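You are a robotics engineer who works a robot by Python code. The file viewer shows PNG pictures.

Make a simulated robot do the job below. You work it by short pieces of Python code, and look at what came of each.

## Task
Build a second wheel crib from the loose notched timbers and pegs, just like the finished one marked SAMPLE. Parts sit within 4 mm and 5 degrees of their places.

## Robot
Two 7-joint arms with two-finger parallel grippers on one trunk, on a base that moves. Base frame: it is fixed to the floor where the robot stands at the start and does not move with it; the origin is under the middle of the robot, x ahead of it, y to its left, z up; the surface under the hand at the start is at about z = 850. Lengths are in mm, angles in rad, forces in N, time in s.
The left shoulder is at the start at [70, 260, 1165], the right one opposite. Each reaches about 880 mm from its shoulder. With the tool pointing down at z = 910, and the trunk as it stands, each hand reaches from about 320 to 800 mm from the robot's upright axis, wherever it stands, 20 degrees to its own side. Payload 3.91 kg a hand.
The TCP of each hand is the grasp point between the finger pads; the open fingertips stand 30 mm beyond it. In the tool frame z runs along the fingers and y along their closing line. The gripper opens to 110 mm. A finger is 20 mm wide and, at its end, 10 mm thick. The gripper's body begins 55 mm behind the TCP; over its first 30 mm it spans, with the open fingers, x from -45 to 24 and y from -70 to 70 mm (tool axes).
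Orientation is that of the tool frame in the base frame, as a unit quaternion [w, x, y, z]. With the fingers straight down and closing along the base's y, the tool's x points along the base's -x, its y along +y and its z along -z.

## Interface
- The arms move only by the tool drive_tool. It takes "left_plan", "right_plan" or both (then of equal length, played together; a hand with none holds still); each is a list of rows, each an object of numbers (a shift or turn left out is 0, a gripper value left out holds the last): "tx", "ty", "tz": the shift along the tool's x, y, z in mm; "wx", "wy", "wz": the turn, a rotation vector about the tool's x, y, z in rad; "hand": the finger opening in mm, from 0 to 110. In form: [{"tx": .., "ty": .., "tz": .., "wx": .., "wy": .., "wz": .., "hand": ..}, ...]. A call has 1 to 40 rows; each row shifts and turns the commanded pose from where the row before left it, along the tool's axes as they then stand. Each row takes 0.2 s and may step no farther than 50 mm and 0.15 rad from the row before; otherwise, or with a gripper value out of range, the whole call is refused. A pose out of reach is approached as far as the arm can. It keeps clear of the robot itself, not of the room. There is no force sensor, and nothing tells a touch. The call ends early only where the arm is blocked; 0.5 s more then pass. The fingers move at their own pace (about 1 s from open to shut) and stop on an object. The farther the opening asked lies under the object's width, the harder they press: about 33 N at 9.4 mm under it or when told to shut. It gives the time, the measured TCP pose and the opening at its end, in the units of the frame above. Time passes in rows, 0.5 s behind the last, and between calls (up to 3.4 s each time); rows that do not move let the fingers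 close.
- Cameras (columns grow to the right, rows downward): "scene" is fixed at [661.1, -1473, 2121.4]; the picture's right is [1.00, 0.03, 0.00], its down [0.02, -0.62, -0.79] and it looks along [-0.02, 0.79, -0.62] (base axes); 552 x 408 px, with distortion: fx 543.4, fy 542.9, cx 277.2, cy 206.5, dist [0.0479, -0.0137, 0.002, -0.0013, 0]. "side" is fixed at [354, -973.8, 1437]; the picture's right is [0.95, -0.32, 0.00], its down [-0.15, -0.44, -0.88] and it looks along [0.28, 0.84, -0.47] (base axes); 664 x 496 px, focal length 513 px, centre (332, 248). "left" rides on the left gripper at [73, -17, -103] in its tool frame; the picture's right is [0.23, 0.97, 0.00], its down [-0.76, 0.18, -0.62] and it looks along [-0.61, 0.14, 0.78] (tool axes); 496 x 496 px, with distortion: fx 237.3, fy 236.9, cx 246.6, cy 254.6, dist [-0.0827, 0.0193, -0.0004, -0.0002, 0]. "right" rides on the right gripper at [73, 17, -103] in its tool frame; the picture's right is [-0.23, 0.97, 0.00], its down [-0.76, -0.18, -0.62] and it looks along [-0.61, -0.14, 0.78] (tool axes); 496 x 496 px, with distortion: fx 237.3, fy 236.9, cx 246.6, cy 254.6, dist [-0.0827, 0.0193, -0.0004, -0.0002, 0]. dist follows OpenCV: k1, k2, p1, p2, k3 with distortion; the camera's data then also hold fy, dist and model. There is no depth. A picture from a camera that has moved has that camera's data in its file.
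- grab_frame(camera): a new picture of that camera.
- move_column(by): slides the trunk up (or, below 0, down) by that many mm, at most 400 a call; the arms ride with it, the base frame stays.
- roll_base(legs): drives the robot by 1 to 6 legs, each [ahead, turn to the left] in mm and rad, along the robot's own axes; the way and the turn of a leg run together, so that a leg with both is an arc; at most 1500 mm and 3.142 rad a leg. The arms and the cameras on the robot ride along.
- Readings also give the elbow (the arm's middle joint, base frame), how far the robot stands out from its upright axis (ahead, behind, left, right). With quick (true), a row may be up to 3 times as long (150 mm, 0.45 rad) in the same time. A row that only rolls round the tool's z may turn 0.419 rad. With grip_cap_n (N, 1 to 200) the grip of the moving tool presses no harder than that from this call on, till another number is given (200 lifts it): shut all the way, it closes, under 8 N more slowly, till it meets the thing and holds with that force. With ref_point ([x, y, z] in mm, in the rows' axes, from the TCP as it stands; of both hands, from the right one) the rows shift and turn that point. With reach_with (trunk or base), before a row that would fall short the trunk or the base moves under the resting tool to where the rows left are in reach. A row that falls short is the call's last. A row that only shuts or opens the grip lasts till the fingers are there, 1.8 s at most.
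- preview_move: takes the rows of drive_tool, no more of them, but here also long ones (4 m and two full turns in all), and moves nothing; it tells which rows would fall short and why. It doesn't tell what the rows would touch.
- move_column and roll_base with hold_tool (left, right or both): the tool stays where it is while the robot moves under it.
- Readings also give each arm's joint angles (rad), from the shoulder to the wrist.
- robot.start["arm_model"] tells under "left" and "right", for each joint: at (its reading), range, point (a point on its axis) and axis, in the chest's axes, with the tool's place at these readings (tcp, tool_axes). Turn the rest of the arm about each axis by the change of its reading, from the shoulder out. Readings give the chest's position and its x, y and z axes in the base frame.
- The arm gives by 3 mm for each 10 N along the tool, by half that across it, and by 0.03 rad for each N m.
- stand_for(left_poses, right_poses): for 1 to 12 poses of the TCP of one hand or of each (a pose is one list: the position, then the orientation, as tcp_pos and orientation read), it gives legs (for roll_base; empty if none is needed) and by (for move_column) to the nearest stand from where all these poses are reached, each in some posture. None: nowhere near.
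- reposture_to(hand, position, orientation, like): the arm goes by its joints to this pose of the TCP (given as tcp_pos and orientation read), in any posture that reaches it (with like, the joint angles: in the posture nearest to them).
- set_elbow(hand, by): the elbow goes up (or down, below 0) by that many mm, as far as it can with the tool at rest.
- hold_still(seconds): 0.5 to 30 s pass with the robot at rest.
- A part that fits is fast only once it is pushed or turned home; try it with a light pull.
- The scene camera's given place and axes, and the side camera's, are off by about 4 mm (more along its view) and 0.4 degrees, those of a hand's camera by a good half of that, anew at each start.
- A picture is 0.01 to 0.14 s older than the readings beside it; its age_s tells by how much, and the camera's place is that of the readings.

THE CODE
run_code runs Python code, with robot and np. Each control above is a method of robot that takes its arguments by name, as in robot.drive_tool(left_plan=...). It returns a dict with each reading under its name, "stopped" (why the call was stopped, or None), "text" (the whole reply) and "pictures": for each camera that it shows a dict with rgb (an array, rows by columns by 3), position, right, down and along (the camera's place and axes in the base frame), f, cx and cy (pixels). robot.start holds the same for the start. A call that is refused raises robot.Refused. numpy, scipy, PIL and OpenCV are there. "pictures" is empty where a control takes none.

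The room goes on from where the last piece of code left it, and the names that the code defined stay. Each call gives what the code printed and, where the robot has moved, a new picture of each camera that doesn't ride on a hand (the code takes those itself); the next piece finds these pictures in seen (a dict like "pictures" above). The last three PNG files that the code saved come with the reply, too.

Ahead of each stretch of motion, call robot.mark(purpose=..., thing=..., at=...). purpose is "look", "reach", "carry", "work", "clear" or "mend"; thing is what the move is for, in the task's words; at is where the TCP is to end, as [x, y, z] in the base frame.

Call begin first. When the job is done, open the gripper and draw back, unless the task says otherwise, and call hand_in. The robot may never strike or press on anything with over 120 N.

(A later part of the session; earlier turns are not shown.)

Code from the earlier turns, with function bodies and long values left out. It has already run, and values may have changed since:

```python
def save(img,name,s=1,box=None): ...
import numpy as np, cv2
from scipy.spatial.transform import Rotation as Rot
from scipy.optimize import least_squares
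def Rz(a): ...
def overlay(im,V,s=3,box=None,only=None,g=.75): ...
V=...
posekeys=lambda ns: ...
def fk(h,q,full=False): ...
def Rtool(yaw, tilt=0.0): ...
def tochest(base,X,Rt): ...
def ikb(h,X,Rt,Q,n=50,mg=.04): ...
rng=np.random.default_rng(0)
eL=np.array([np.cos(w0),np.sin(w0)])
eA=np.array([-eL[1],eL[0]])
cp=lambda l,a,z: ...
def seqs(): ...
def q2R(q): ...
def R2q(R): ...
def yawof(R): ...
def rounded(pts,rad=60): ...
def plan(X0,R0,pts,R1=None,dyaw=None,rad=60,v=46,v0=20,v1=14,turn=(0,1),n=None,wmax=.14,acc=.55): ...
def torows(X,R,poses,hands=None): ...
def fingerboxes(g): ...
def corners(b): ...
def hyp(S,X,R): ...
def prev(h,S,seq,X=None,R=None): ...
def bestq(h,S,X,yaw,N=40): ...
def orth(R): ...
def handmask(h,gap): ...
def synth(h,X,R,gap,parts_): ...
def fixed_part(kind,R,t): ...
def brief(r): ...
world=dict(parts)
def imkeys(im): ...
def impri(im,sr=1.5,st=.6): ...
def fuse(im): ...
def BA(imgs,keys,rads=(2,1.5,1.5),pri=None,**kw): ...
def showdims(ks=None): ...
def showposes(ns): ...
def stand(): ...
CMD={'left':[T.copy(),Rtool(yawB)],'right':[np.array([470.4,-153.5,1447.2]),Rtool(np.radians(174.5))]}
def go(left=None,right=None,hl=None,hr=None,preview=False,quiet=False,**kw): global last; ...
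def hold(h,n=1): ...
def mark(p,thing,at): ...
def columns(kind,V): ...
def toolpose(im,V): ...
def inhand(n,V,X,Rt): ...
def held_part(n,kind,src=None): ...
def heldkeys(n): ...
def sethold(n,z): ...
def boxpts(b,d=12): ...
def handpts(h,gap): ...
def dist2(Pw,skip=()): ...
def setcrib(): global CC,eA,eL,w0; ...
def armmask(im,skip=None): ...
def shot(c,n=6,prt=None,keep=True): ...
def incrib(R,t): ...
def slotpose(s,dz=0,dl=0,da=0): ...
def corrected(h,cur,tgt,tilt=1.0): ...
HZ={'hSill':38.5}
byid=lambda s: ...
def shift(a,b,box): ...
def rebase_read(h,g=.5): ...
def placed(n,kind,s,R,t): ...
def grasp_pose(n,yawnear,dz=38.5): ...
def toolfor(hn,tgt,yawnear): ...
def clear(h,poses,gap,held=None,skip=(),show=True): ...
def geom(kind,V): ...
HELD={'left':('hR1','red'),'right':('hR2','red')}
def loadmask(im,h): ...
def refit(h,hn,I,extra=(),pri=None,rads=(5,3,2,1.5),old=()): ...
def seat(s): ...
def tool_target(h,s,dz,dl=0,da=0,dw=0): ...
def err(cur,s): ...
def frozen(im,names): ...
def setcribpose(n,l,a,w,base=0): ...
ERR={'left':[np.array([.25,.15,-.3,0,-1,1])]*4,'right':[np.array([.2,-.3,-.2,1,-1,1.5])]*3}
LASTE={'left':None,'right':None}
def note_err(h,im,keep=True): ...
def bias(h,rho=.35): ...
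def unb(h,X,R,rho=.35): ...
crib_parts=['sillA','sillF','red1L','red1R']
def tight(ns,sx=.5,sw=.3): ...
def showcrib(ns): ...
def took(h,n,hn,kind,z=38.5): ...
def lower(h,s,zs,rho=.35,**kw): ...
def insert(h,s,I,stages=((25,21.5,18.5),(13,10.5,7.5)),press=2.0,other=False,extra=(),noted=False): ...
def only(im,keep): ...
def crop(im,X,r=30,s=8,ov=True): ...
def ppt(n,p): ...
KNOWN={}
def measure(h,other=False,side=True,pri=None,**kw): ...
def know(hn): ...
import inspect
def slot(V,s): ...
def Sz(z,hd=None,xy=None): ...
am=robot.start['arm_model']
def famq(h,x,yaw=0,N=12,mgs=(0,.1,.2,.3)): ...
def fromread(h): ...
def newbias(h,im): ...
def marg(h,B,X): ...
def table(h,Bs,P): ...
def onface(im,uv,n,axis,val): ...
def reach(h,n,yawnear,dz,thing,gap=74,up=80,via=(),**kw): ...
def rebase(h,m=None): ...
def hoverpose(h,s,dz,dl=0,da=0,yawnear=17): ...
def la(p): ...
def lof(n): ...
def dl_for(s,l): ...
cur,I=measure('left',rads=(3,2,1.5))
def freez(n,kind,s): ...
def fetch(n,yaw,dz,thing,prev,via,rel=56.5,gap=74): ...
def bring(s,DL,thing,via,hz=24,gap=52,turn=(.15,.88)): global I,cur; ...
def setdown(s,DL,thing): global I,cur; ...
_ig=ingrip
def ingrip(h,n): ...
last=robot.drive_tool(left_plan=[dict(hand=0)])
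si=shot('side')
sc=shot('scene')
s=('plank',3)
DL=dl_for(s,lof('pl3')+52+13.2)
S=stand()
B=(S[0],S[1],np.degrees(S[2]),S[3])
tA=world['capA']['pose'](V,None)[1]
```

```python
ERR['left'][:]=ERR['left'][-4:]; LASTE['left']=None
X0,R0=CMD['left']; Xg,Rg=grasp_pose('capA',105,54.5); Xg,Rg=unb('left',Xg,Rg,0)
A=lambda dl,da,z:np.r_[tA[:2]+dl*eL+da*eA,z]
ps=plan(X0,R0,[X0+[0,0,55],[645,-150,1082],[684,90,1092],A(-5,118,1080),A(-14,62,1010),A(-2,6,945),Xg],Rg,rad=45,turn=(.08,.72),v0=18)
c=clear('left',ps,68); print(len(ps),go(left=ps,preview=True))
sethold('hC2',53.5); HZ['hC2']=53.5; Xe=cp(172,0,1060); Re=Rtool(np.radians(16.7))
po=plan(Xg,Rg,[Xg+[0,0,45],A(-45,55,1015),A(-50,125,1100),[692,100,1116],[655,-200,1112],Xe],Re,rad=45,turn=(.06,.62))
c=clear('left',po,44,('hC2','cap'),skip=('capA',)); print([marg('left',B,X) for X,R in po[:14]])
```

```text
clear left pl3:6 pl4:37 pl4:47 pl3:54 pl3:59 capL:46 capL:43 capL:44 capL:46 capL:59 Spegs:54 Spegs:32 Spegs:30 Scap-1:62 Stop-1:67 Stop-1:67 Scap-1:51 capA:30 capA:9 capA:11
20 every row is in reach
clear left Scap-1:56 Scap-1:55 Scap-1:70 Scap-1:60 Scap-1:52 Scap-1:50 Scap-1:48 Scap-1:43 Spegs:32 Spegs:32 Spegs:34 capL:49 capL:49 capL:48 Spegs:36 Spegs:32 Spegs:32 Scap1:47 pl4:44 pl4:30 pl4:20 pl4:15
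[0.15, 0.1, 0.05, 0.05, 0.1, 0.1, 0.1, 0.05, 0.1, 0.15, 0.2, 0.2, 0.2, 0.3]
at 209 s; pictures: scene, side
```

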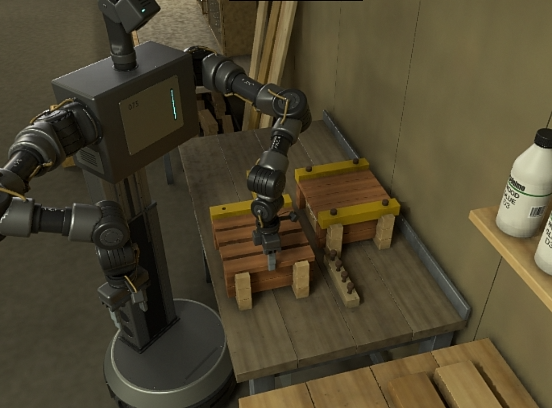

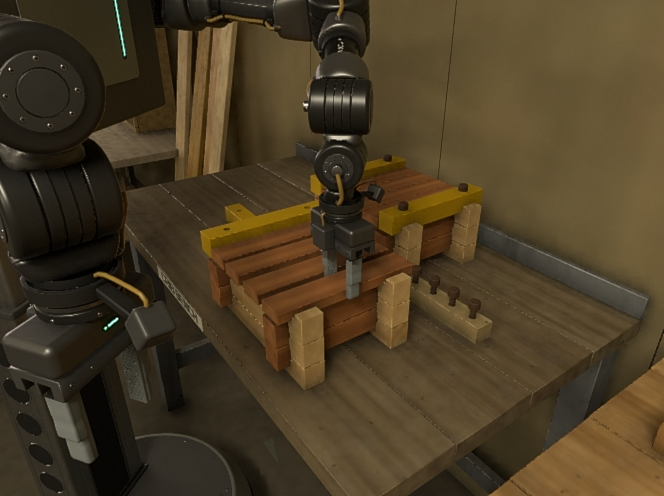

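```python
mark('clear','fourth plank',X0+[0,0,55]); last=robot.drive_tool(left_plan=[dict(hand=56.5)])
mark('reach','right cap',Xg); go(left=ps,hl={4:70})
a,o=_ig('left','capA'); print('true-cmd',note_err('left',a,keep=False).round(1)); LASTE['left']=None
save(overlay(a,V,2),'a.png')
```

```text
t214.2 left n20 cmd [537.9 193.2 903.6] yaw 105.41 read-cmd [-0.7  1.8 -0.1] [-0.8 -2.  -2.4] gap 69.4 chest 1407.1 [ 0.96  1.24 -2.15  2.24 -0.57 -0.79  1.49]
fit: [('le190', 336, 0.17)]
capA in tool [ 1.19  0.43 53.23] yaw mrad 3.1
true-cmd [-0.9  1.3 -0.2  0.1 -2.  -2.7]
at 214 s; pictures: scene, side, a.png
```

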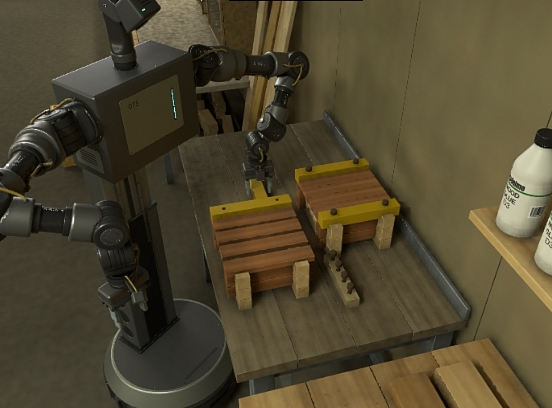

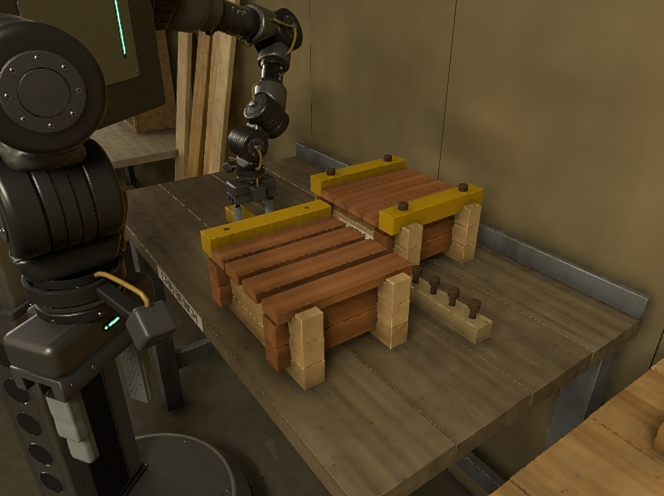

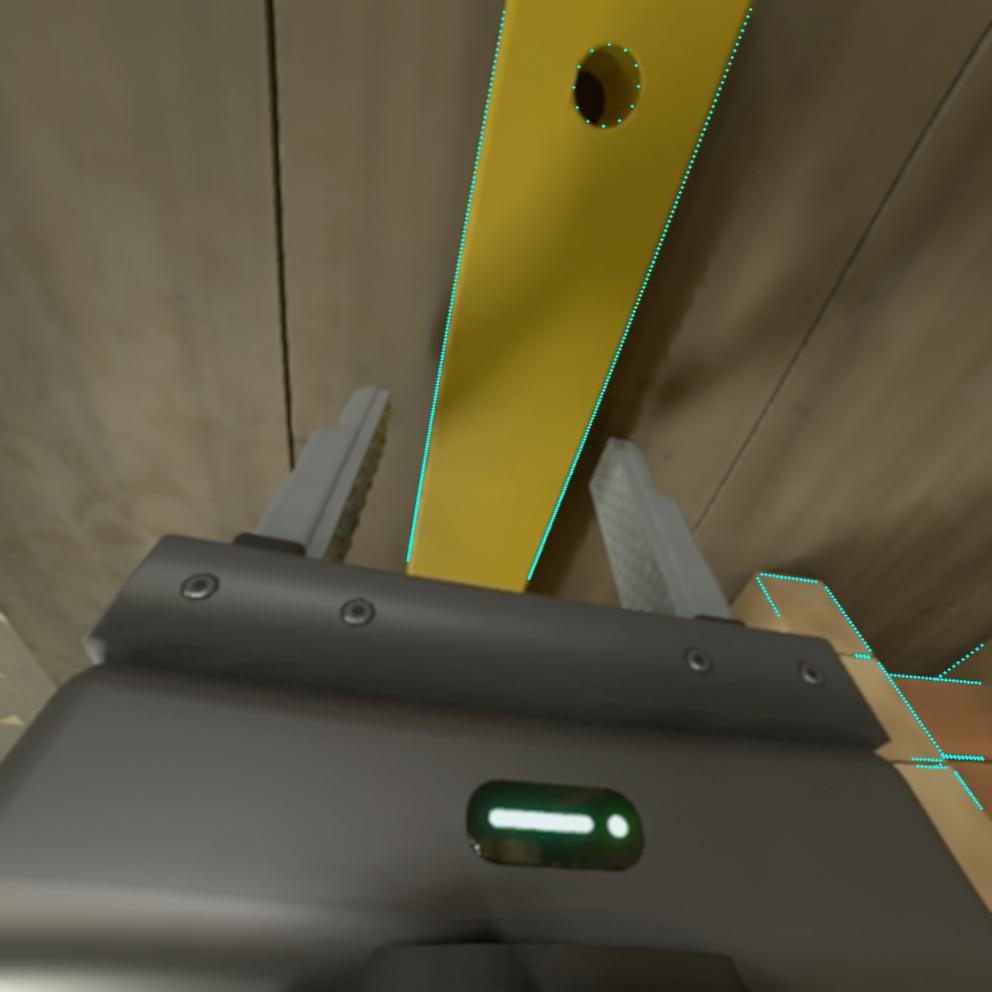

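```python
last=robot.drive_tool(left_plan=[dict(hand=0)]); print('gap',last['left_finger_gap'])
took('left','capA','hC2','cap',o[2]); V['hC2_x']=o[0]; KNOWN['hC2']={'hC2_x':(o[0],.8),'hC2_z':(o[2],.7)}
si=shot('side'); sc=shot('scene'); ns=['pl1','pl2','pl3','pl4']; BA([si,sc],posekeys(ns),pri=tight(ns,.8,.3),rads=(3,2,1.5)); showcrib(ns)
s=('cap',1); DL=dl_for(s,173); print(DL)
Xh,Rh=hoverpose('left',s,25,DL); X0,R0=CMD['left']
po=plan(X0,R0,[X0+[0,0,45],A(-45,55,1015),A(-50,125,1100),[692,100,1116],[655,-200,1112],Xh+[2,6,14],Xh],Rh,rad=45,turn=(.06,.62))
c=clear('left',po,44,HELD['left']); t_=go(left=po,preview=True); print(len(po),t_)
assert 'every row' in t_ and min(c[:-3])>20
mark('carry','right cap',Xh); go(left=po)
cur,I=measure('left'); e=err(cur,s)
save(overlay(I[1],V,6,(220,200,440,360)),'a.png'); save(overlay(I[0],V,2),'b.png')
```

```text
gap 43.6
fit: [('si191', 1485, 0.26), ('sc192', 932, 0.18)]
pl1 [-81.01   0.86] yaw -1.7 | pl2 [-15.62  -0.41] yaw -7.8 | pl3 [50.93 -1.39] yaw -1.0 | pl4 [118.88  -1.68] yaw -4.1 | 
46.400000000000006
clear left Scap-1:56 Scap-1:55 Scap-1:70 Scap-1:59 Scap-1:50 Scap-1:50 Scap-1:47 Scap-1:43 Spegs:32 Spegs:33 Spegs:35 capL:49 capL:49 capL:48 Spegs:34 Spegs:33 Spegs:33 Scap1:51 pl4:44 pl4:30 pl4:18 pl4:9
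22 every row is in reach
t220.7 left n22 cmd [ 612.5 -345.7 1051.3] yaw 16.69 read-cmd [ 58.1 281.1  63.8] [-3.2  0.5 -2.5] gap 43.6 chest 1397.6 [-1.16  2.56  0.83  2.15 -0.97  0.03  0.78]
fit: [('le193', 932, 0.29), ('si194', 1547, 0.28)]
held in crib frame [-77.9  136.25 212.14] yaw -3.3 mrad tilt [-3.5 -1.5] | in hand [ 1.39  0.04 52.72  0.45  1.16  0.38] | true-cmd [ 58.5 281.3  63.7] [-4.9 -0.6 -3.3] | corr [-1.1  0.6  0.1  0.2 -0.4 -0.7]
>>> from seat: along -204.48 across 137.42 height 88.14 yaw -1.8 mrad; support spacing 180.14
at 221 s; pictures: scene, side, a.png, b.png
```

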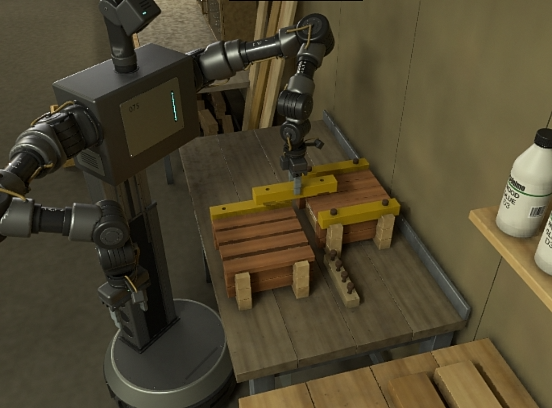

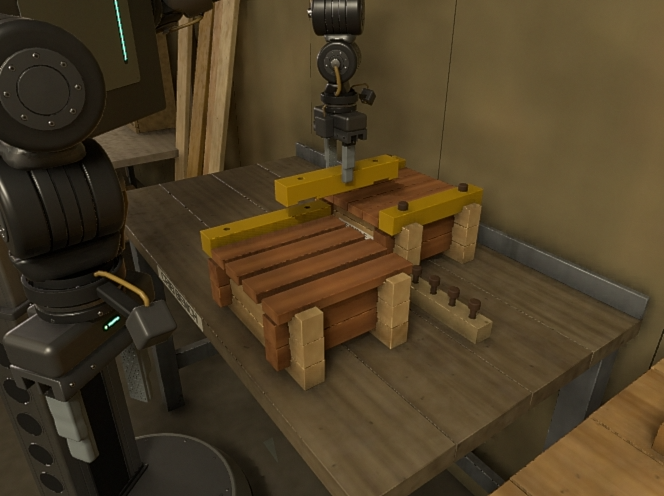

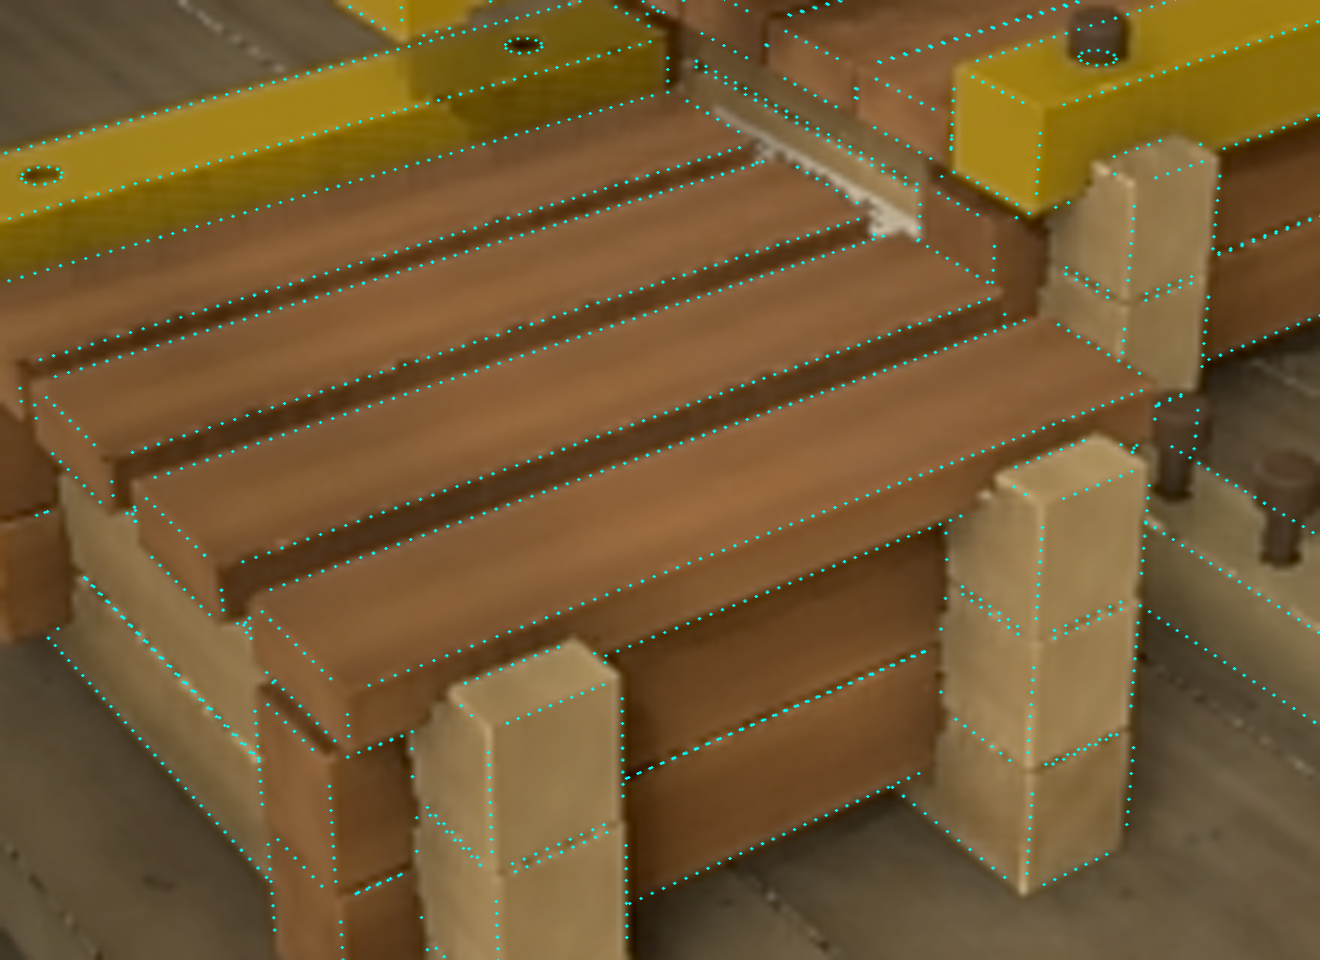

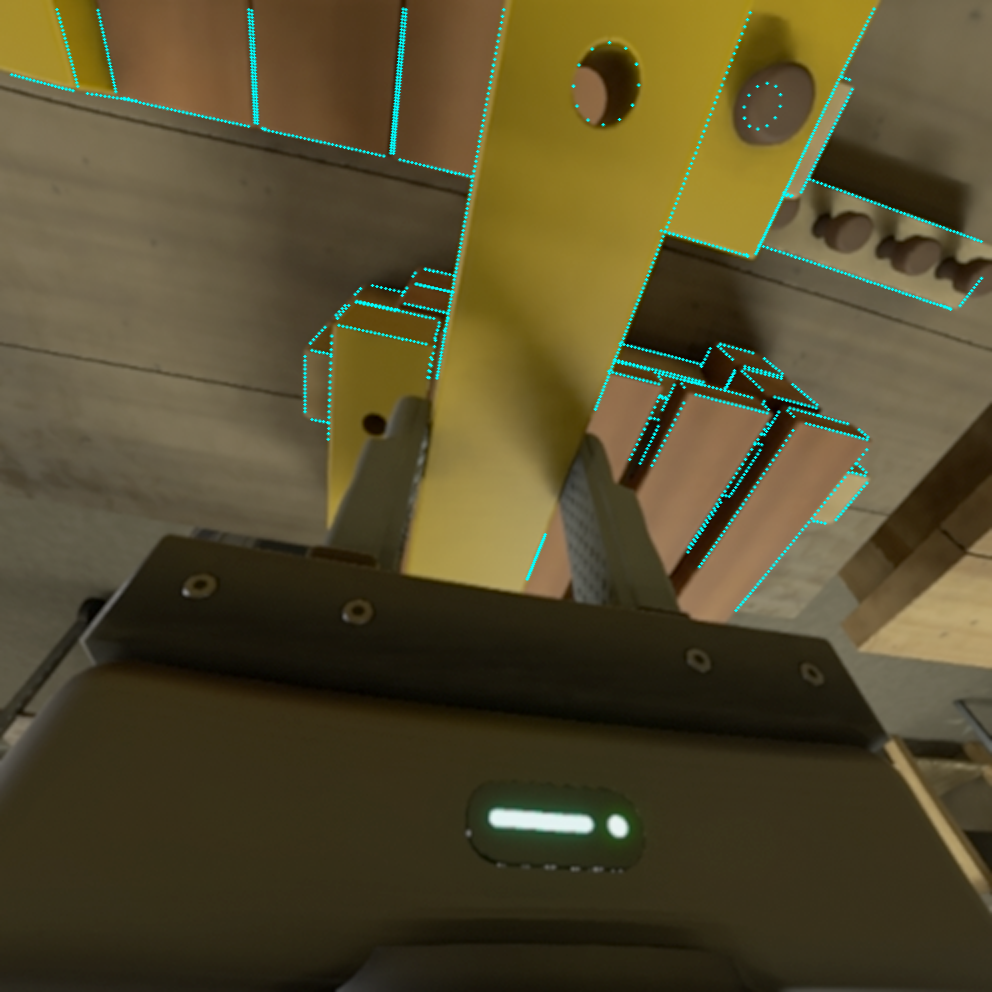

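```python
print(last['text'][:900])
fromread('left')
q0=np.array(last['left_joint angles']); S=stand(); print(S)
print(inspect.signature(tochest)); r=fk('left',q0); print([np.round(x,1) for x in r[:2]])
def world_fk(q,S):
    x,Rr=fk('left',q)[:2]; Rb=Rz(S[2]); return Rb@x+[S[0],S[1],S[3]],Rb@Rr
print(world_fk(q0,S)[0])
for tgt in ([670,-64,1115],[625,-300,1120]):
    x,r=tochest(S,np.array(tgt,float),Rtool(np.radians(16.7)))
    Q,e,pt=ikb('left',x,r,np.array([[1.7,.3,-2.,2.,-1.2,0,1.]]),n=60,mg=.1); print(tgt,Q.round(2),e)
    for t in np.linspace(0,1,9):
        X,R=world_fk(q0+t*(Q[0]-q0),S); print('  ',X.round(0),'tilt',round(np.degrees(np.arccos(-R[2,2]))))
```

```text
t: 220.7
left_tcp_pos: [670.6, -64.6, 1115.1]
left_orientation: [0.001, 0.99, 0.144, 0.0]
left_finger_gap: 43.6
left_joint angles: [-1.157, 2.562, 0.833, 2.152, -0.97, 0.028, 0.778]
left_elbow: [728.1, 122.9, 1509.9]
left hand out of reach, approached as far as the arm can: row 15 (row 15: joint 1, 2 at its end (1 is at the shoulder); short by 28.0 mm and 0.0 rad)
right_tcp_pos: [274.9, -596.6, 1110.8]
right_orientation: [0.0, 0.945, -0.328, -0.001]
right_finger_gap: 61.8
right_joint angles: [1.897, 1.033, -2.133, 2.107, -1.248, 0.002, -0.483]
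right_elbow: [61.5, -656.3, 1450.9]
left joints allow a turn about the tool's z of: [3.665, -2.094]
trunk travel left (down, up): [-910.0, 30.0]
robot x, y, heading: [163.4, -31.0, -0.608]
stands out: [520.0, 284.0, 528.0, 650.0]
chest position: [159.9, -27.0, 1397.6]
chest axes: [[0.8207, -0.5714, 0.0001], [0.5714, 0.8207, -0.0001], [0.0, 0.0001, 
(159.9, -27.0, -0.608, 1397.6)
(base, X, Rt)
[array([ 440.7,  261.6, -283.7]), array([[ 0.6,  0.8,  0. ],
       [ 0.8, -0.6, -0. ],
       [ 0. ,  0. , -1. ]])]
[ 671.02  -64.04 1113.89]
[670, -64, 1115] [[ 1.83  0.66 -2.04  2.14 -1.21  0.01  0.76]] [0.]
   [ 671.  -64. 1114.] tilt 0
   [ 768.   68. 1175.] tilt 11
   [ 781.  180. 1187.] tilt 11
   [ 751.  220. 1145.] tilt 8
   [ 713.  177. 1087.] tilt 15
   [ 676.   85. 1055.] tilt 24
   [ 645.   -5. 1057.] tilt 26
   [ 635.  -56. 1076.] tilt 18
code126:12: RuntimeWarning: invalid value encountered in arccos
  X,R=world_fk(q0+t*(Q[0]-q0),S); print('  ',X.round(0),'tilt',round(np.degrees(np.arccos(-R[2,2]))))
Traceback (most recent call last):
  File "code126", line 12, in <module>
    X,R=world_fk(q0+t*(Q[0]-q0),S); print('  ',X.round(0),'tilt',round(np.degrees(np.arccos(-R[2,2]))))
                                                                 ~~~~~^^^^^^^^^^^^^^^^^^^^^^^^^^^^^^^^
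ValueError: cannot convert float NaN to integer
at 221 s; pictures: none, as the robot has not moved
```

```python
def flipq(B,X,yaw=16.7,N=10):
    x,r=tochest((B[0],B[1],np.radians(B[2]),B[3]),np.array(X,float),Rtool(np.radians(yaw)))
    sd=q0+rng.normal(0,1,(N,7))*[.15,.2,.3,.3,.2,.2,.5]+[.1,-.1,0,0,0,0,0]
    Q,e,pt=ikb('left',x,r,sd,n=40,mg=0.); b=(-1,None)
    for mg in(0,.05,.1,.15,.2,.3):
        Q,e,pt=ikb('left',x,r,Q,n=20,mg=mg); ok=(e<3e-3)&(Q[:,0]<0)&(Q[:,1]>1.7)
        if not ok.any(): break
        Q=Q[ok]; b=(mg,Q[0].round(2))
    return b
for hd in(-60,-66,-72,-78):
    B=(160,-27,hd,1398)
    print(hd,[flipq(B,X) for X in(cp(173,0,1051),cp(173,0,1040),cp(125,0,1040),cp(127,0,1025))])
```

```text
-60 [(-1, None), (-1, None), (-1, None), (-1, None)]
-66 [(-1, None), (-1, None), (-1, None), (-1, None)]
-72 [(0, array([-1.14,  2.57,  0.43,  2.05, -0.62, -0.03,  1.22])), (-1, None), (0, array([-1.15,  2.54,  0.37,  2.2 , -0.59, -0.18,  1.26])), (-1, None)]
-78 [(0.05, array([-1.1 ,  2.4 ,  0.38,  2.14, -0.67, -0.1 ,  1.22])), (0.05, array([-1.1 ,  2.48,  0.27,  2.12, -0.54, -0.11,  1.23])), (0.05, array([-1.1 ,  2.42,  0.27,  2.27, -0.57, -0.25,  1.25])), (0, array([-1.15,  2.43,  0.27,  2.24, -0.55, -0.26,  1.24]))]
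at 221 s; pictures: none, as the robot has not moved
```

```python
def ikfix(P,q1,seed,yaw=16.7):
    x,r=tochest(S,np.array(P,float),Rtool(np.radians(yaw)))
    def f(q):
        a,b=fk('left',np.r_[q1,q])[:2]; return np.r_[(a-x)/100,Rot.from_matrix(b@r.T).as_rotvec()]
    rr=least_squares(f,np.array(seed[1:],float)); return np.r_[q1,rr.x],np.abs(rr.fun).max()
def sweep(qa,qb,n=13):
    ps=[world_fk(qa+t*(qb-qa),S) for t in np.linspace(0,1,n)]
    P=np.array([p[0] for p in ps]); d=P[-1]-P[0]; u=np.clip((P-P[0])@d/max(d@d,1),0,1)
    dev=np.linalg.norm(P-P[0]-np.outer(u,d),axis=1).max(); tilt=max(np.degrees(np.arccos(min(1,-p[1][2,2]))) for p in ps)
    return ps,dev,tilt,np.linalg.norm(np.diff(P,axis=0),axis=1).sum(),P[:,2].min()
for P in ([680,60,1140],[685,130,1140],[685,180,1140],[690,220,1140],[690,260,1140],[720,260,1140],[720,300,1140],[690,200,1180],[700,150,1200]):
    qa,e=ikfix(P,-1.14,q0)
    for q1 in (2.0,):
        qb,e2=ikfix(P,q1,[0,np.pi-qa[1],qa[2]-np.pi,*qa[3:]])
        ps,dev,tilt,L,zm=sweep(qa,qb); c=min(clear('left',ps,44,HELD['left'],show=False))
        print(P,qa.round(2),qb.round(2),'e %.3f %.3f dev %.0f tilt %.0f L %.0f zmin %.0f clear %.0f'%(e,e2,dev,tilt,L,zm,c))
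```

```text
[680, 60, 1140] [-1.14  2.12  1.    2.34 -1.28  0.02  0.59] [ 2.    1.02 -2.14  2.34 -1.28  0.02  0.59] e 0.000 0.000 dev 139 tilt 19 L 400 zmin 1090 clear 0
[685, 130, 1140] [-1.14  1.87  1.07  2.37 -1.42  0.02  0.4 ] [ 2.    1.27 -2.07  2.37 -1.42  0.02  0.4 ] e 0.000 0.000 dev 76 tilt 10 L 227 zmin 1106 clear 18
[685, 180, 1140] [-1.14  1.7   1.13  2.36 -1.53  0.03  0.24] [ 2.    1.45 -2.01  2.36 -1.53  0.03  0.24] e 0.000 0.000 dev 33 tilt 4 L 99 zmin 1124 clear 46
[690, 220, 1140] [-1.14  1.57  1.18  2.32 -1.6   0.03  0.07] [ 2.    1.57 -1.96  2.32 -1.6   0.03  0.07] e 0.000 0.000 dev 0 tilt 0 L 0 zmin 1140 clear 77
[690, 260, 1140] [-1.14  1.46  1.24  2.27 -1.68  0.02 -0.08] [ 2.    1.69 -1.9   2.27 -1.68  0.02 -0.08] e 0.000 0.000 dev 34 tilt 4 L 102 zmin 1137 clear 79
[720, 260, 1140] [-1.14  1.5   1.21  2.14 -1.65  0.02 -0.17] [ 2.    1.64 -1.93  2.14 -1.65  0.02 -0.17] e 0.000 0.000 dev 22 tilt 2 L 63 zmin 1138 clear 77
[720, 300, 1140] [-1.14  1.41  1.26  2.07 -1.7  -0.   -0.32] [ 2.    1.73 -1.88  2.07 -1.7  -0.   -0.32] e 0.000 0.000 dev 54 tilt 6 L 157 zmin 1135 clear 77
[690, 200, 1180] [-1.14  1.64  1.34  2.36 -1.69  0.16  0.17] [ 2.    1.5  -1.8   2.36 -1.69  0.16  0.17] e 0.000 0.000 dev 19 tilt 2 L 54 zmin 1170 clear 96
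[700, 150, 1200] [-1.14  1.8   1.36  2.34 -1.66  0.21  0.31] [ 2.    1.34 -1.78  2.34 -1.66  0.21  0.31] e 0.000 0.000 dev 63 tilt 8 L 177 zmin 1170 clear 87
at 221 s; pictures: none, as the robot has not moved
```

```python
lim=np.array(am['left']['range'])
def mg_(q): return np.minimum(q-lim[:,0],lim[:,1]-q).min()
for P in ([680,180,1110],[680,210,1110],[680,240,1100],[675,260,1085],[670,270,1065],[700,260,1085]):
    print(P)
    seed=q0
    for q1 in(-1.14,-.9,-.6):
        qa,e=ikfix(P,q1,seed); seed=qa
        qb,e2=ikfix(P,1.8,[0,np.pi-qa[1],qa[2]-np.pi,*qa[3:]])
        ps,dev,tilt,L,zm=sweep(qa,qb); c=min(clear('left',ps,44,HELD['left'],show=False))
        print('   ',qa.round(2),'m %.2f'%mg_(qa),qb.round(2),'m %.2f'%mg_(qb),'e %.3f dev %.0f tilt %.0f zmin %.0f clear %.0f'%(max(e,e2),dev,tilt,zm,c))
```

```text
[680, 180, 1110]
    [-1.14  1.71  0.99  2.35 -1.42 -0.07  0.22] m 0.01 [ 1.8   1.45 -1.92  2.35 -1.46 -0.07  0.22] m 0.00 e 0.000 dev 36 tilt 4 zmin 1096 clear 24
    [-0.9   1.74  0.7   2.35 -1.35 -0.07  0.22] m 0.12 [ 1.8   1.45 -1.92  2.35 -1.46 -0.07  0.22] m 0.00 e 0.000 dev 38 tilt 4 zmin 1095 clear 24
    [-0.6   1.88  0.23  2.35 -1.11 -0.08  0.22] m 0.17 [ 1.8   1.45 -1.92  2.35 -1.46 -0.07  0.22] m 0.00 e 0.000 dev 51 tilt 5 zmin 1090 clear 25
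[680, 210, 1110]
    [-1.14  1.6   1.03  2.33 -1.49 -0.06  0.11] m -0.02 [ 1.8   1.55 -1.9   2.33 -1.5  -0.06  0.11] m -0.03 e 0.000 dev 8 tilt 1 zmin 1107 clear 50
    [-0.9   1.6   0.78  2.33 -1.47 -0.06  0.11] m -0.01 [ 1.8   1.55 -1.9   2.33 -1.5  -0.06  0.11] m -0.03 e 0.000 dev 8 tilt 1 zmin 1107 clear 50
    [-0.6   1.62  0.46  2.33 -1.44 -0.07  0.11] m 0.03 [ 1.8   1.55 -1.9   2.33 -1.5  -0.06  0.11] m -0.03 e 0.000 dev 10 tilt 1 zmin 1106 clear 50
[680, 240, 1100]
    [-1.14  1.5   1.04  2.29 -1.51 -0.09 -0.02] m -0.05 [ 1.8   1.63 -1.92  2.29 -1.49 -0.09 -0.02] m -0.02 e 0.000 dev 20 tilt 2 zmin 1097 clear 47
    [-0.9   1.49  0.82  2.29 -1.55 -0.09 -0.02] m -0.08 [ 1.8   1.63 -1.92  2.29 -1.49 -0.09 -0.02] m -0.02 e 0.000 dev 21 tilt 2 zmin 1098 clear 48
    [-0.6   1.45  0.58  2.29 -1.62 -0.09 -0.02] m -0.15 [ 1.8   1.63 -1.92  2.29 -1.49 -0.09 -0.02] m -0.02 e 0.000 dev 25 tilt 3 zmin 1099 clear 47
[675, 260, 1085]
    [-1.14  1.43  1.01  2.26 -1.5  -0.13 -0.11] m -0.03 [ 1.8   1.69 -1.97  2.26 -1.46 -0.13 -0.1 ] m 0.01 e 0.000 dev 39 tilt 4 zmin 1080 clear 32
    [-0.9   1.41  0.82  2.26 -1.57 -0.13 -0.11] m -0.10 [ 1.8   1.69 -1.97  2.26 -1.46 -0.13 -0.1 ] m 0.01 e 0.000 dev 42 tilt 4 zmin 1082 clear 32
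    [-0.6   1.34  0.62  2.26 -1.7  -0.14 -0.11] m -0.23 [ 1.8   1.69 -1.97  2.26 -1.46 -0.13 -0.1 ] m 0.01 e 0.000 dev 51 tilt 5 zmin 1084 clear 31
[670, 270, 1065]
    [-1.14  1.4   0.94  2.23 -1.45 -0.18 -0.16] m 0.01 [ 1.8   1.72 -2.05  2.24 -1.39 -0.18 -0.16] m 0.07 e 0.000 dev 48 tilt 4 zmin 1059 clear 23
    [-0.9   1.36  0.77  2.23 -1.54 -0.19 -0.17] m -0.07 [ 1.8   1.72 -2.05  2.24 -1.39 -0.18 -0.16] m 0.07 e 0.000 dev 53 tilt 5 zmin 1061 clear 17
    [-0.6   1.27  0.61  2.23 -1.71 -0.2  -0.17] m -0.25 [ 1.8   1.72 -2.05  2.24 -1.39 -0.18 -0.16] m 0.07 e 0.000 dev 67 tilt 6 zmin 1064 clear 12
[700, 260, 1085]
    [-1.14  1.48  1.    2.17 -1.47 -0.11 -0.17] m -0.01 [ 1.8   1.66 -1.97  2.17 -1.44 -0.11 -0.16] m 0.02 e 0.000 dev 29 tilt 3 zmin 1081 clear 38
    [-0.9   1.46  0.79  2.16 -1.52 -0.12 -0.17] m -0.05 [ 1.8   1.66 -1.97  2.17 -1.44 -0.11 -0.16] m 0.02 e 0.000 dev 31 tilt 3 zmin 1083 clear 37
    [-0.6   1.4   0.57  2.16 -1.62 -0.13 -0.17] m -0.15 [ 1.8   1.66 -1.97  2.17 -1.44 -0.11 -0.16] m 0.02 e 0.000 dev 38 tilt 3 zmin 1084 clear 35
at 221 s; pictures: none, as the robot has not moved
```

```python
P=np.array([700,205,1118.])
mark('mend','right cap',P)
last=robot.move_column(by=28); S=stand(); fromread('left'); print(S,CMD['left'][0],last['left_joint angles'])
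ps=plan(*CMD['left'],[[690,90,1135],P],Rtool(np.radians(16.7)),rad=80)
c=clear('left',ps,44,HELD['left']); t_=go(left=ps,preview=True); print(t_)
if 'every row' in t_:
    go(left=ps); S=stand(); qa=np.array(last['left_joint angles'])
    for E in (P,[695,160,1125],[690,110,1130]):
        for q1 in(1.6,1.8):
            qb,e2=ikfix(E,q1,[0,1.4,-2,*qa[3:]]); ps,dev,tilt,L,zm=sweep(qa,qb); c=min(clear('left',ps,44,HELD['left'],show=False))
            print(E,qb.round(2),'m %.2f'%mg_(qb),'e %.3f dev %.0f tilt %.0f L %.0f zmin %.0f clear %.0f'%(e2,dev,tilt,L,zm,c))
```

```text
(159.2, -27.9, -0.61, 1429.3) [ 670.9  -66.1 1141.5] [-1.164, 2.56, 0.838, 2.152, -0.974, 0.024, 0.778]
clear left capL:75 capL:74 capL:72 Spegs:57 Spegs:50 Spegs:44 Spegs:43 Spegs:49
every row is in reach
t223.9 left n8 cmd [ 700.  205. 1118.] yaw 16.70 read-cmd [-0.1  1.8 -0.5] [-2.  -0.3 -2.6] gap 43.6 chest 1426.9 [-0.57  1.74  0.23  2.23 -1.21 -0.09  0.04]
[ 700.  205. 1118.] [ 1.6   1.51 -1.78  2.23 -1.42 -0.11  0.05] m 0.04 e 0.000 dev 30 tilt 2 L 75 zmin 1109 clear 47
[ 700.  205. 1118.] [ 1.8   1.51 -2.    2.23 -1.41 -0.11  0.05] m 0.06 e 0.000 dev 31 tilt 3 L 82 zmin 1106 clear 46
[695, 160, 1125] [ 1.6   1.38 -1.76  2.28 -1.45 -0.1   0.22] m 0.02 e 0.000 dev 32 tilt 6 L 114 zmin 1101 clear 23
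[695, 160, 1125] [ 1.8   1.37 -2.    2.28 -1.39 -0.1   0.22] m 0.08 e 0.000 dev 38 tilt 7 L 126 zmin 1096 clear 17
[690, 110, 1130] [ 1.6   1.23 -1.74  2.3  -1.46 -0.09  0.39] m 0.01 e 0.000 dev 48 tilt 10 L 170 zmin 1091 clear 3
[690, 110, 1130] [ 1.8   1.21 -2.01  2.3  -1.35 -0.09  0.4 ] m 0.12 e 0.000 dev 57 tilt 12 L 190 zmin 1085 clear 0
at 224 s; pictures: scene, side
```

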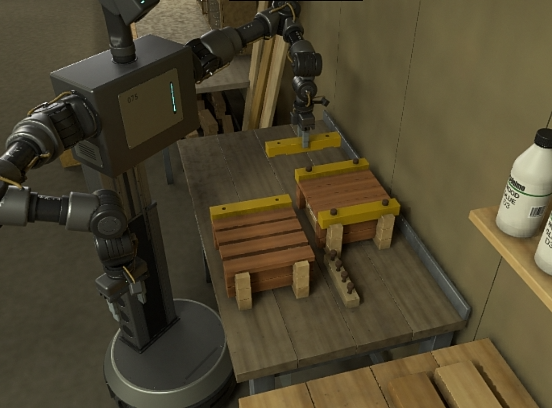

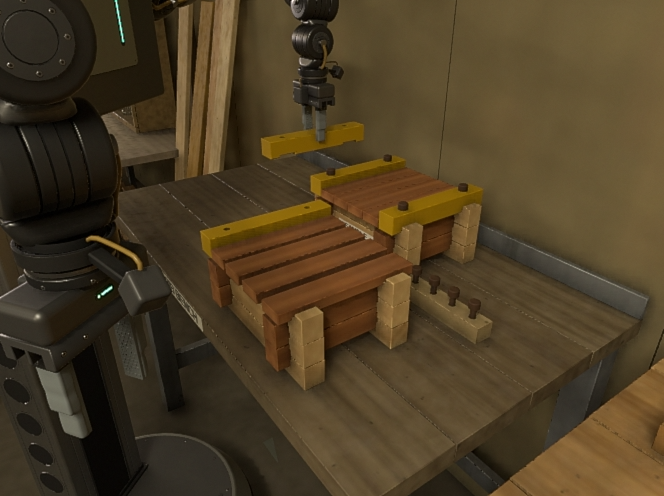

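```python
qb,_=ikfix(P,1.8,[0,1.5,-2,*qa[3:]])
Rq=Rtool(np.radians(16.7))
last=robot.reposture_to(hand='left',position=P.tolist(),orientation=[float(x) for x in R2q(Rq)],like=[float(x) for x in qb])
print(last['text'][:420]); print(last['chest position'],last['stopped'])
```

```text
t: 228.6
left_tcp_pos: [699.4, 205.0, 1117.7]
left_orientation: [-0.001, 0.989, 0.145, -0.002]
left_finger_gap: 43.6
left_joint angles: [1.485, 1.508, -1.672, 2.22, -1.424, -0.113, 0.035]
left_elbow: [624.8, 424.1, 1422.3]
right_tcp_pos: [275.6, -595.5, 1138.9]
right_orientation: [0.0, 0.945, -0.328, -0.001]
right_finger_gap: 61.8
right_joint angles: [1.894, 1.03, -2.145, 2.105, -1.236, -0.003, -0.483]
right_elbow: [
[159.8, -26.6, 1428.8] None
at 229 s; pictures: scene, side
```

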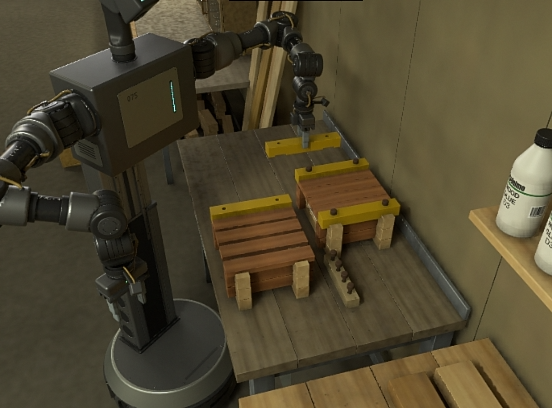

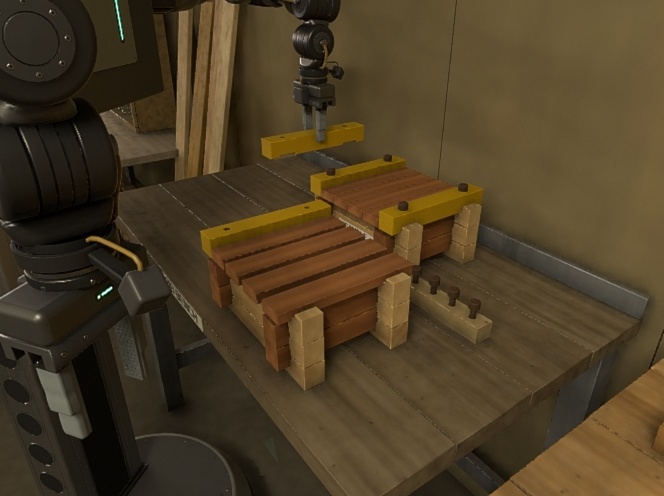

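```python
CMD['left']=[P.copy(),Rq.copy()]; ERR['left'][:]=[np.zeros(6)]; LASTE['left']=None; fromread('right')
_go=go
def go(*a,**k):
    r=_go(*a,**k)
    if not k.get('preview') and 'out of reach' in r['text']: raise RuntimeError([l for l in r['text'].split('\n') if 'reach' in l])
    return r
Xh,Rh=hoverpose('left',s,26,DL)
po=plan(*CMD['left'],[[692,100,1117],[655,-200,1112],Xh+[2,6,14],Xh],Rh,rad=60)
c=clear('left',po,44,HELD['left']); t_=go(left=po,preview=True); print(len(po),t_)
assert 'every row' in t_ and min(c[:-3])>20
mark('carry','right cap',Xh); go(left=po)
cur,I=measure('left'); e=err(cur,s)
save(overlay(I[1],V,6,(220,200,440,360)),'a.png'); save(overlay(I[0],V,2),'b.png')
```

```text
clear left Spegs:38 Spegs:38 Spegs:38 capL:51 capL:50 capL:49 Spegs:36 Spegs:33 Spegs:32 Scap1:49 pl4:46 pl4:32 pl4:19 pl4:10
14 every row is in reach
t231.9 left n14 cmd [ 611.4 -344.3 1052.9] yaw 16.61 read-cmd [-0.9 -0.1  1.2] [1.4 4.2 1.3] gap 43.6 chest 1427.5 [ 1.53 -0.1  -1.96  1.15 -1.2   0.12  0.62]
fit: [('le195', 934, 0.31), ('si196', 1022, 0.29)]
held in crib frame [172.94  -2.07 150.53] yaw 1.4 mrad tilt [1.3 2.2] | in hand [ 1.26  0.08 52.91  0.71  0.79  0.07] | true-cmd [-0.6 -0.1  0.7] [-0.3  3.   2.5] | corr [ 0.8  0.6  0.6  0.6 -0.6 -0.7]
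>>> from seat: along 46.36 across -0.90 height 26.53 yaw 2.9 mrad; support spacing 180.14
at 232 s; pictures: scene, side, a.png, b.png
```

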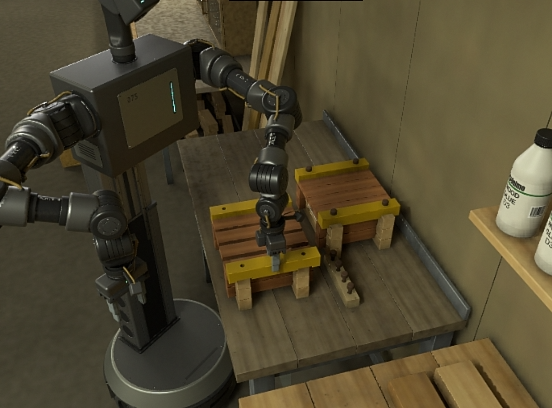

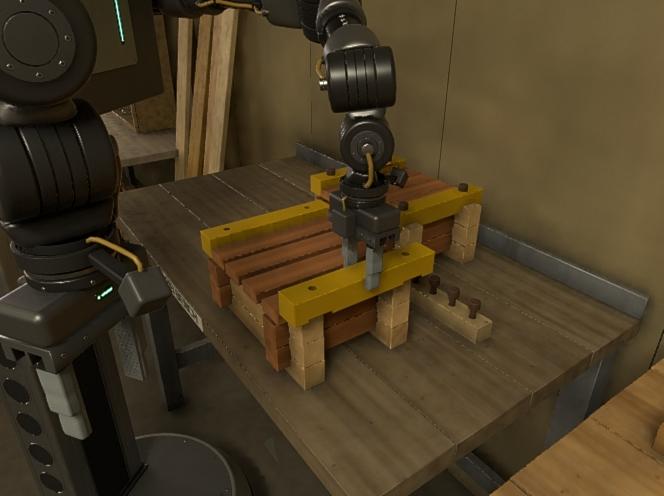

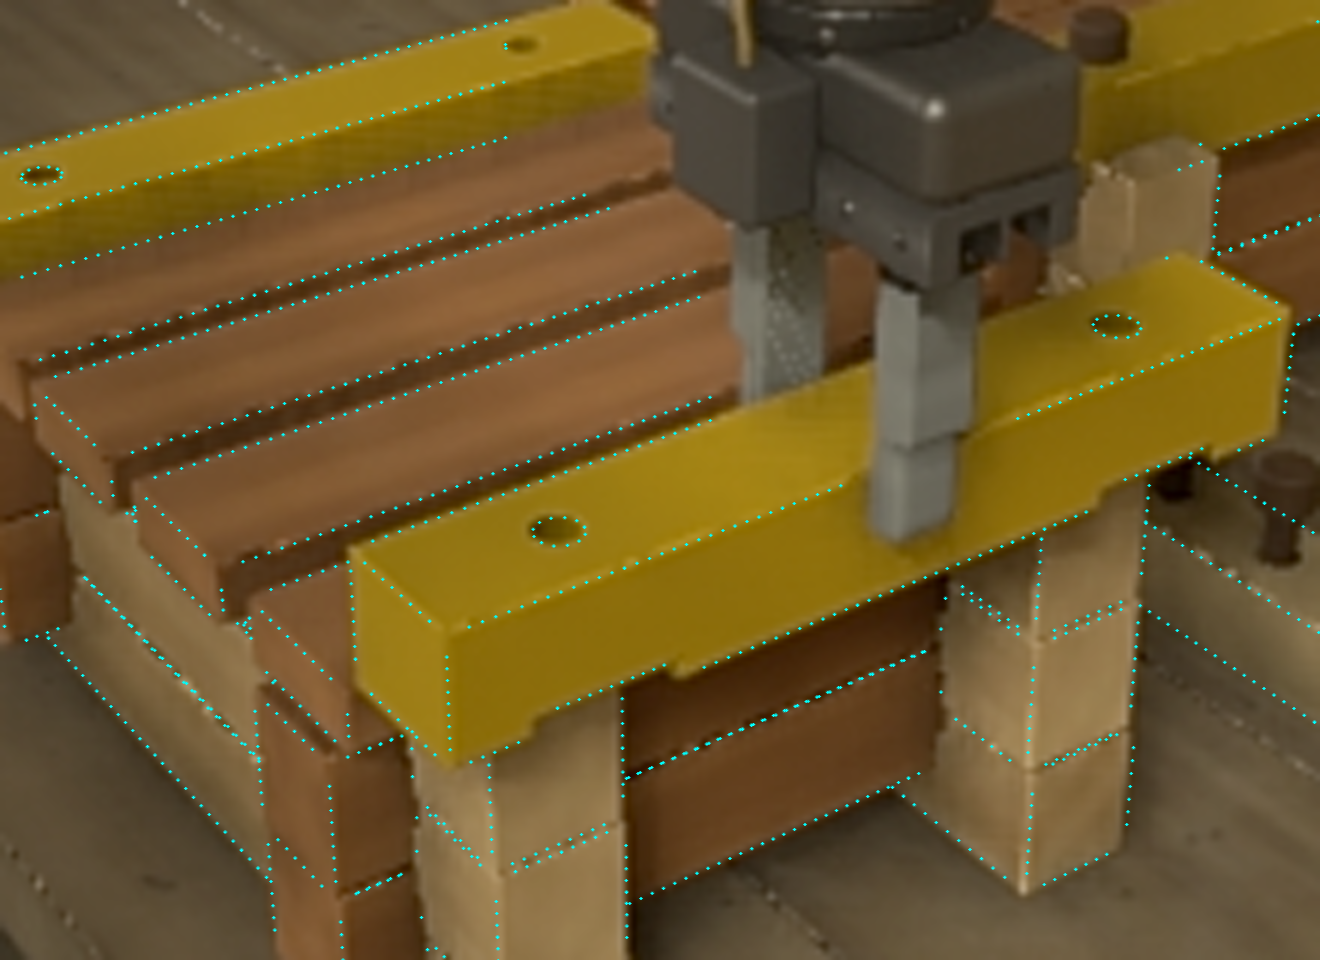

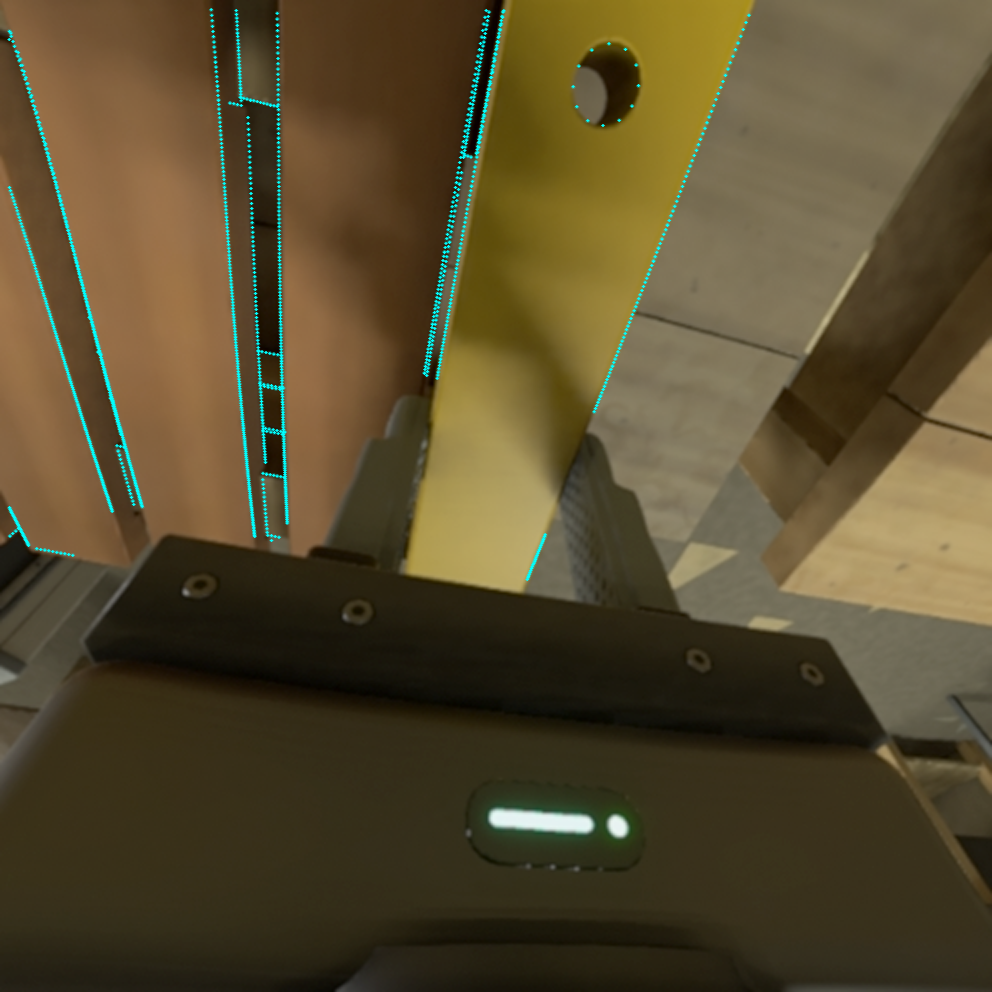

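```python
know('hC2'); note_err('left',I[0])
def pathto(h,s,pts,rho=.5): return [unb(h,*tool_target(h,s,z,dl=d),rho) for z,d in pts]
pts=[(20,46.4),(14,46),(12.3,44)]+[(12.3,d) for d in (40,35,30,25,20)]
mark('work','planks',tool_target('left',s,12.3,dl=-1.4)[0])
go(left=pathto('left',s,pts))
cur,I=measure('left',rads=(3,2,1.5)) if False else (None,None)
V['pl4_x'],V['pl4_y']=np.array([V['pl4_x'],V['pl4_y']])+eL*(126.6+20-22-26-lof('pl4'))
V['pl3_x'],V['pl3_y']=np.array([V['pl3_x'],V['pl3_y']])+eL*min(0,lof('pl4')-52-lof('pl3'))
cur,I=measure('left',rads=(5,3,2,1.5),extra=posekeys(['pl3','pl4']),pri=tight(['pl3','pl4'],1.5,.6)); e=err(cur,s); showcrib(['pl3','pl4'])
save(overlay(I[1],V,6,(200,200,440,400)),'a.png'); save(overlay(I[0],V,2),'b.png')
```

```text
t233.9 left n8 cmd [ 604.4 -318.9 1038.8] yaw 16.48 read-cmd [-0.2  0.1  1.3] [-3.3 -4.2 -2.7] gap 43.6 chest 1429.9 [ 1.51 -0.04 -1.97  1.29 -1.17  0.04  0.68]
fit: [('le197', 668, 0.15), ('si198', 1046, 0.27)]
held in crib frame [145.21  -0.12 135.34] yaw -7.3 mrad tilt [-3.2 -7.7] | in hand [ 1.45  0.03 52.72  0.43  1.27  0.18] | true-cmd [-0.4  1.5 -0.6] [-1.9 -4.9 -3.9] | corr [ 0.1 -0.7  0.4 -1.  -2.1  0.5]
>>> from seat: along 18.63 across 1.05 height 11.34 yaw -5.9 mrad; support spacing 180.14
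pl3 [46.68 -1.48] yaw -4.4 | pl4 [98.63 -1.74] yaw -3.0 |
at 234 s; pictures: scene, side, a.png, b.png
```

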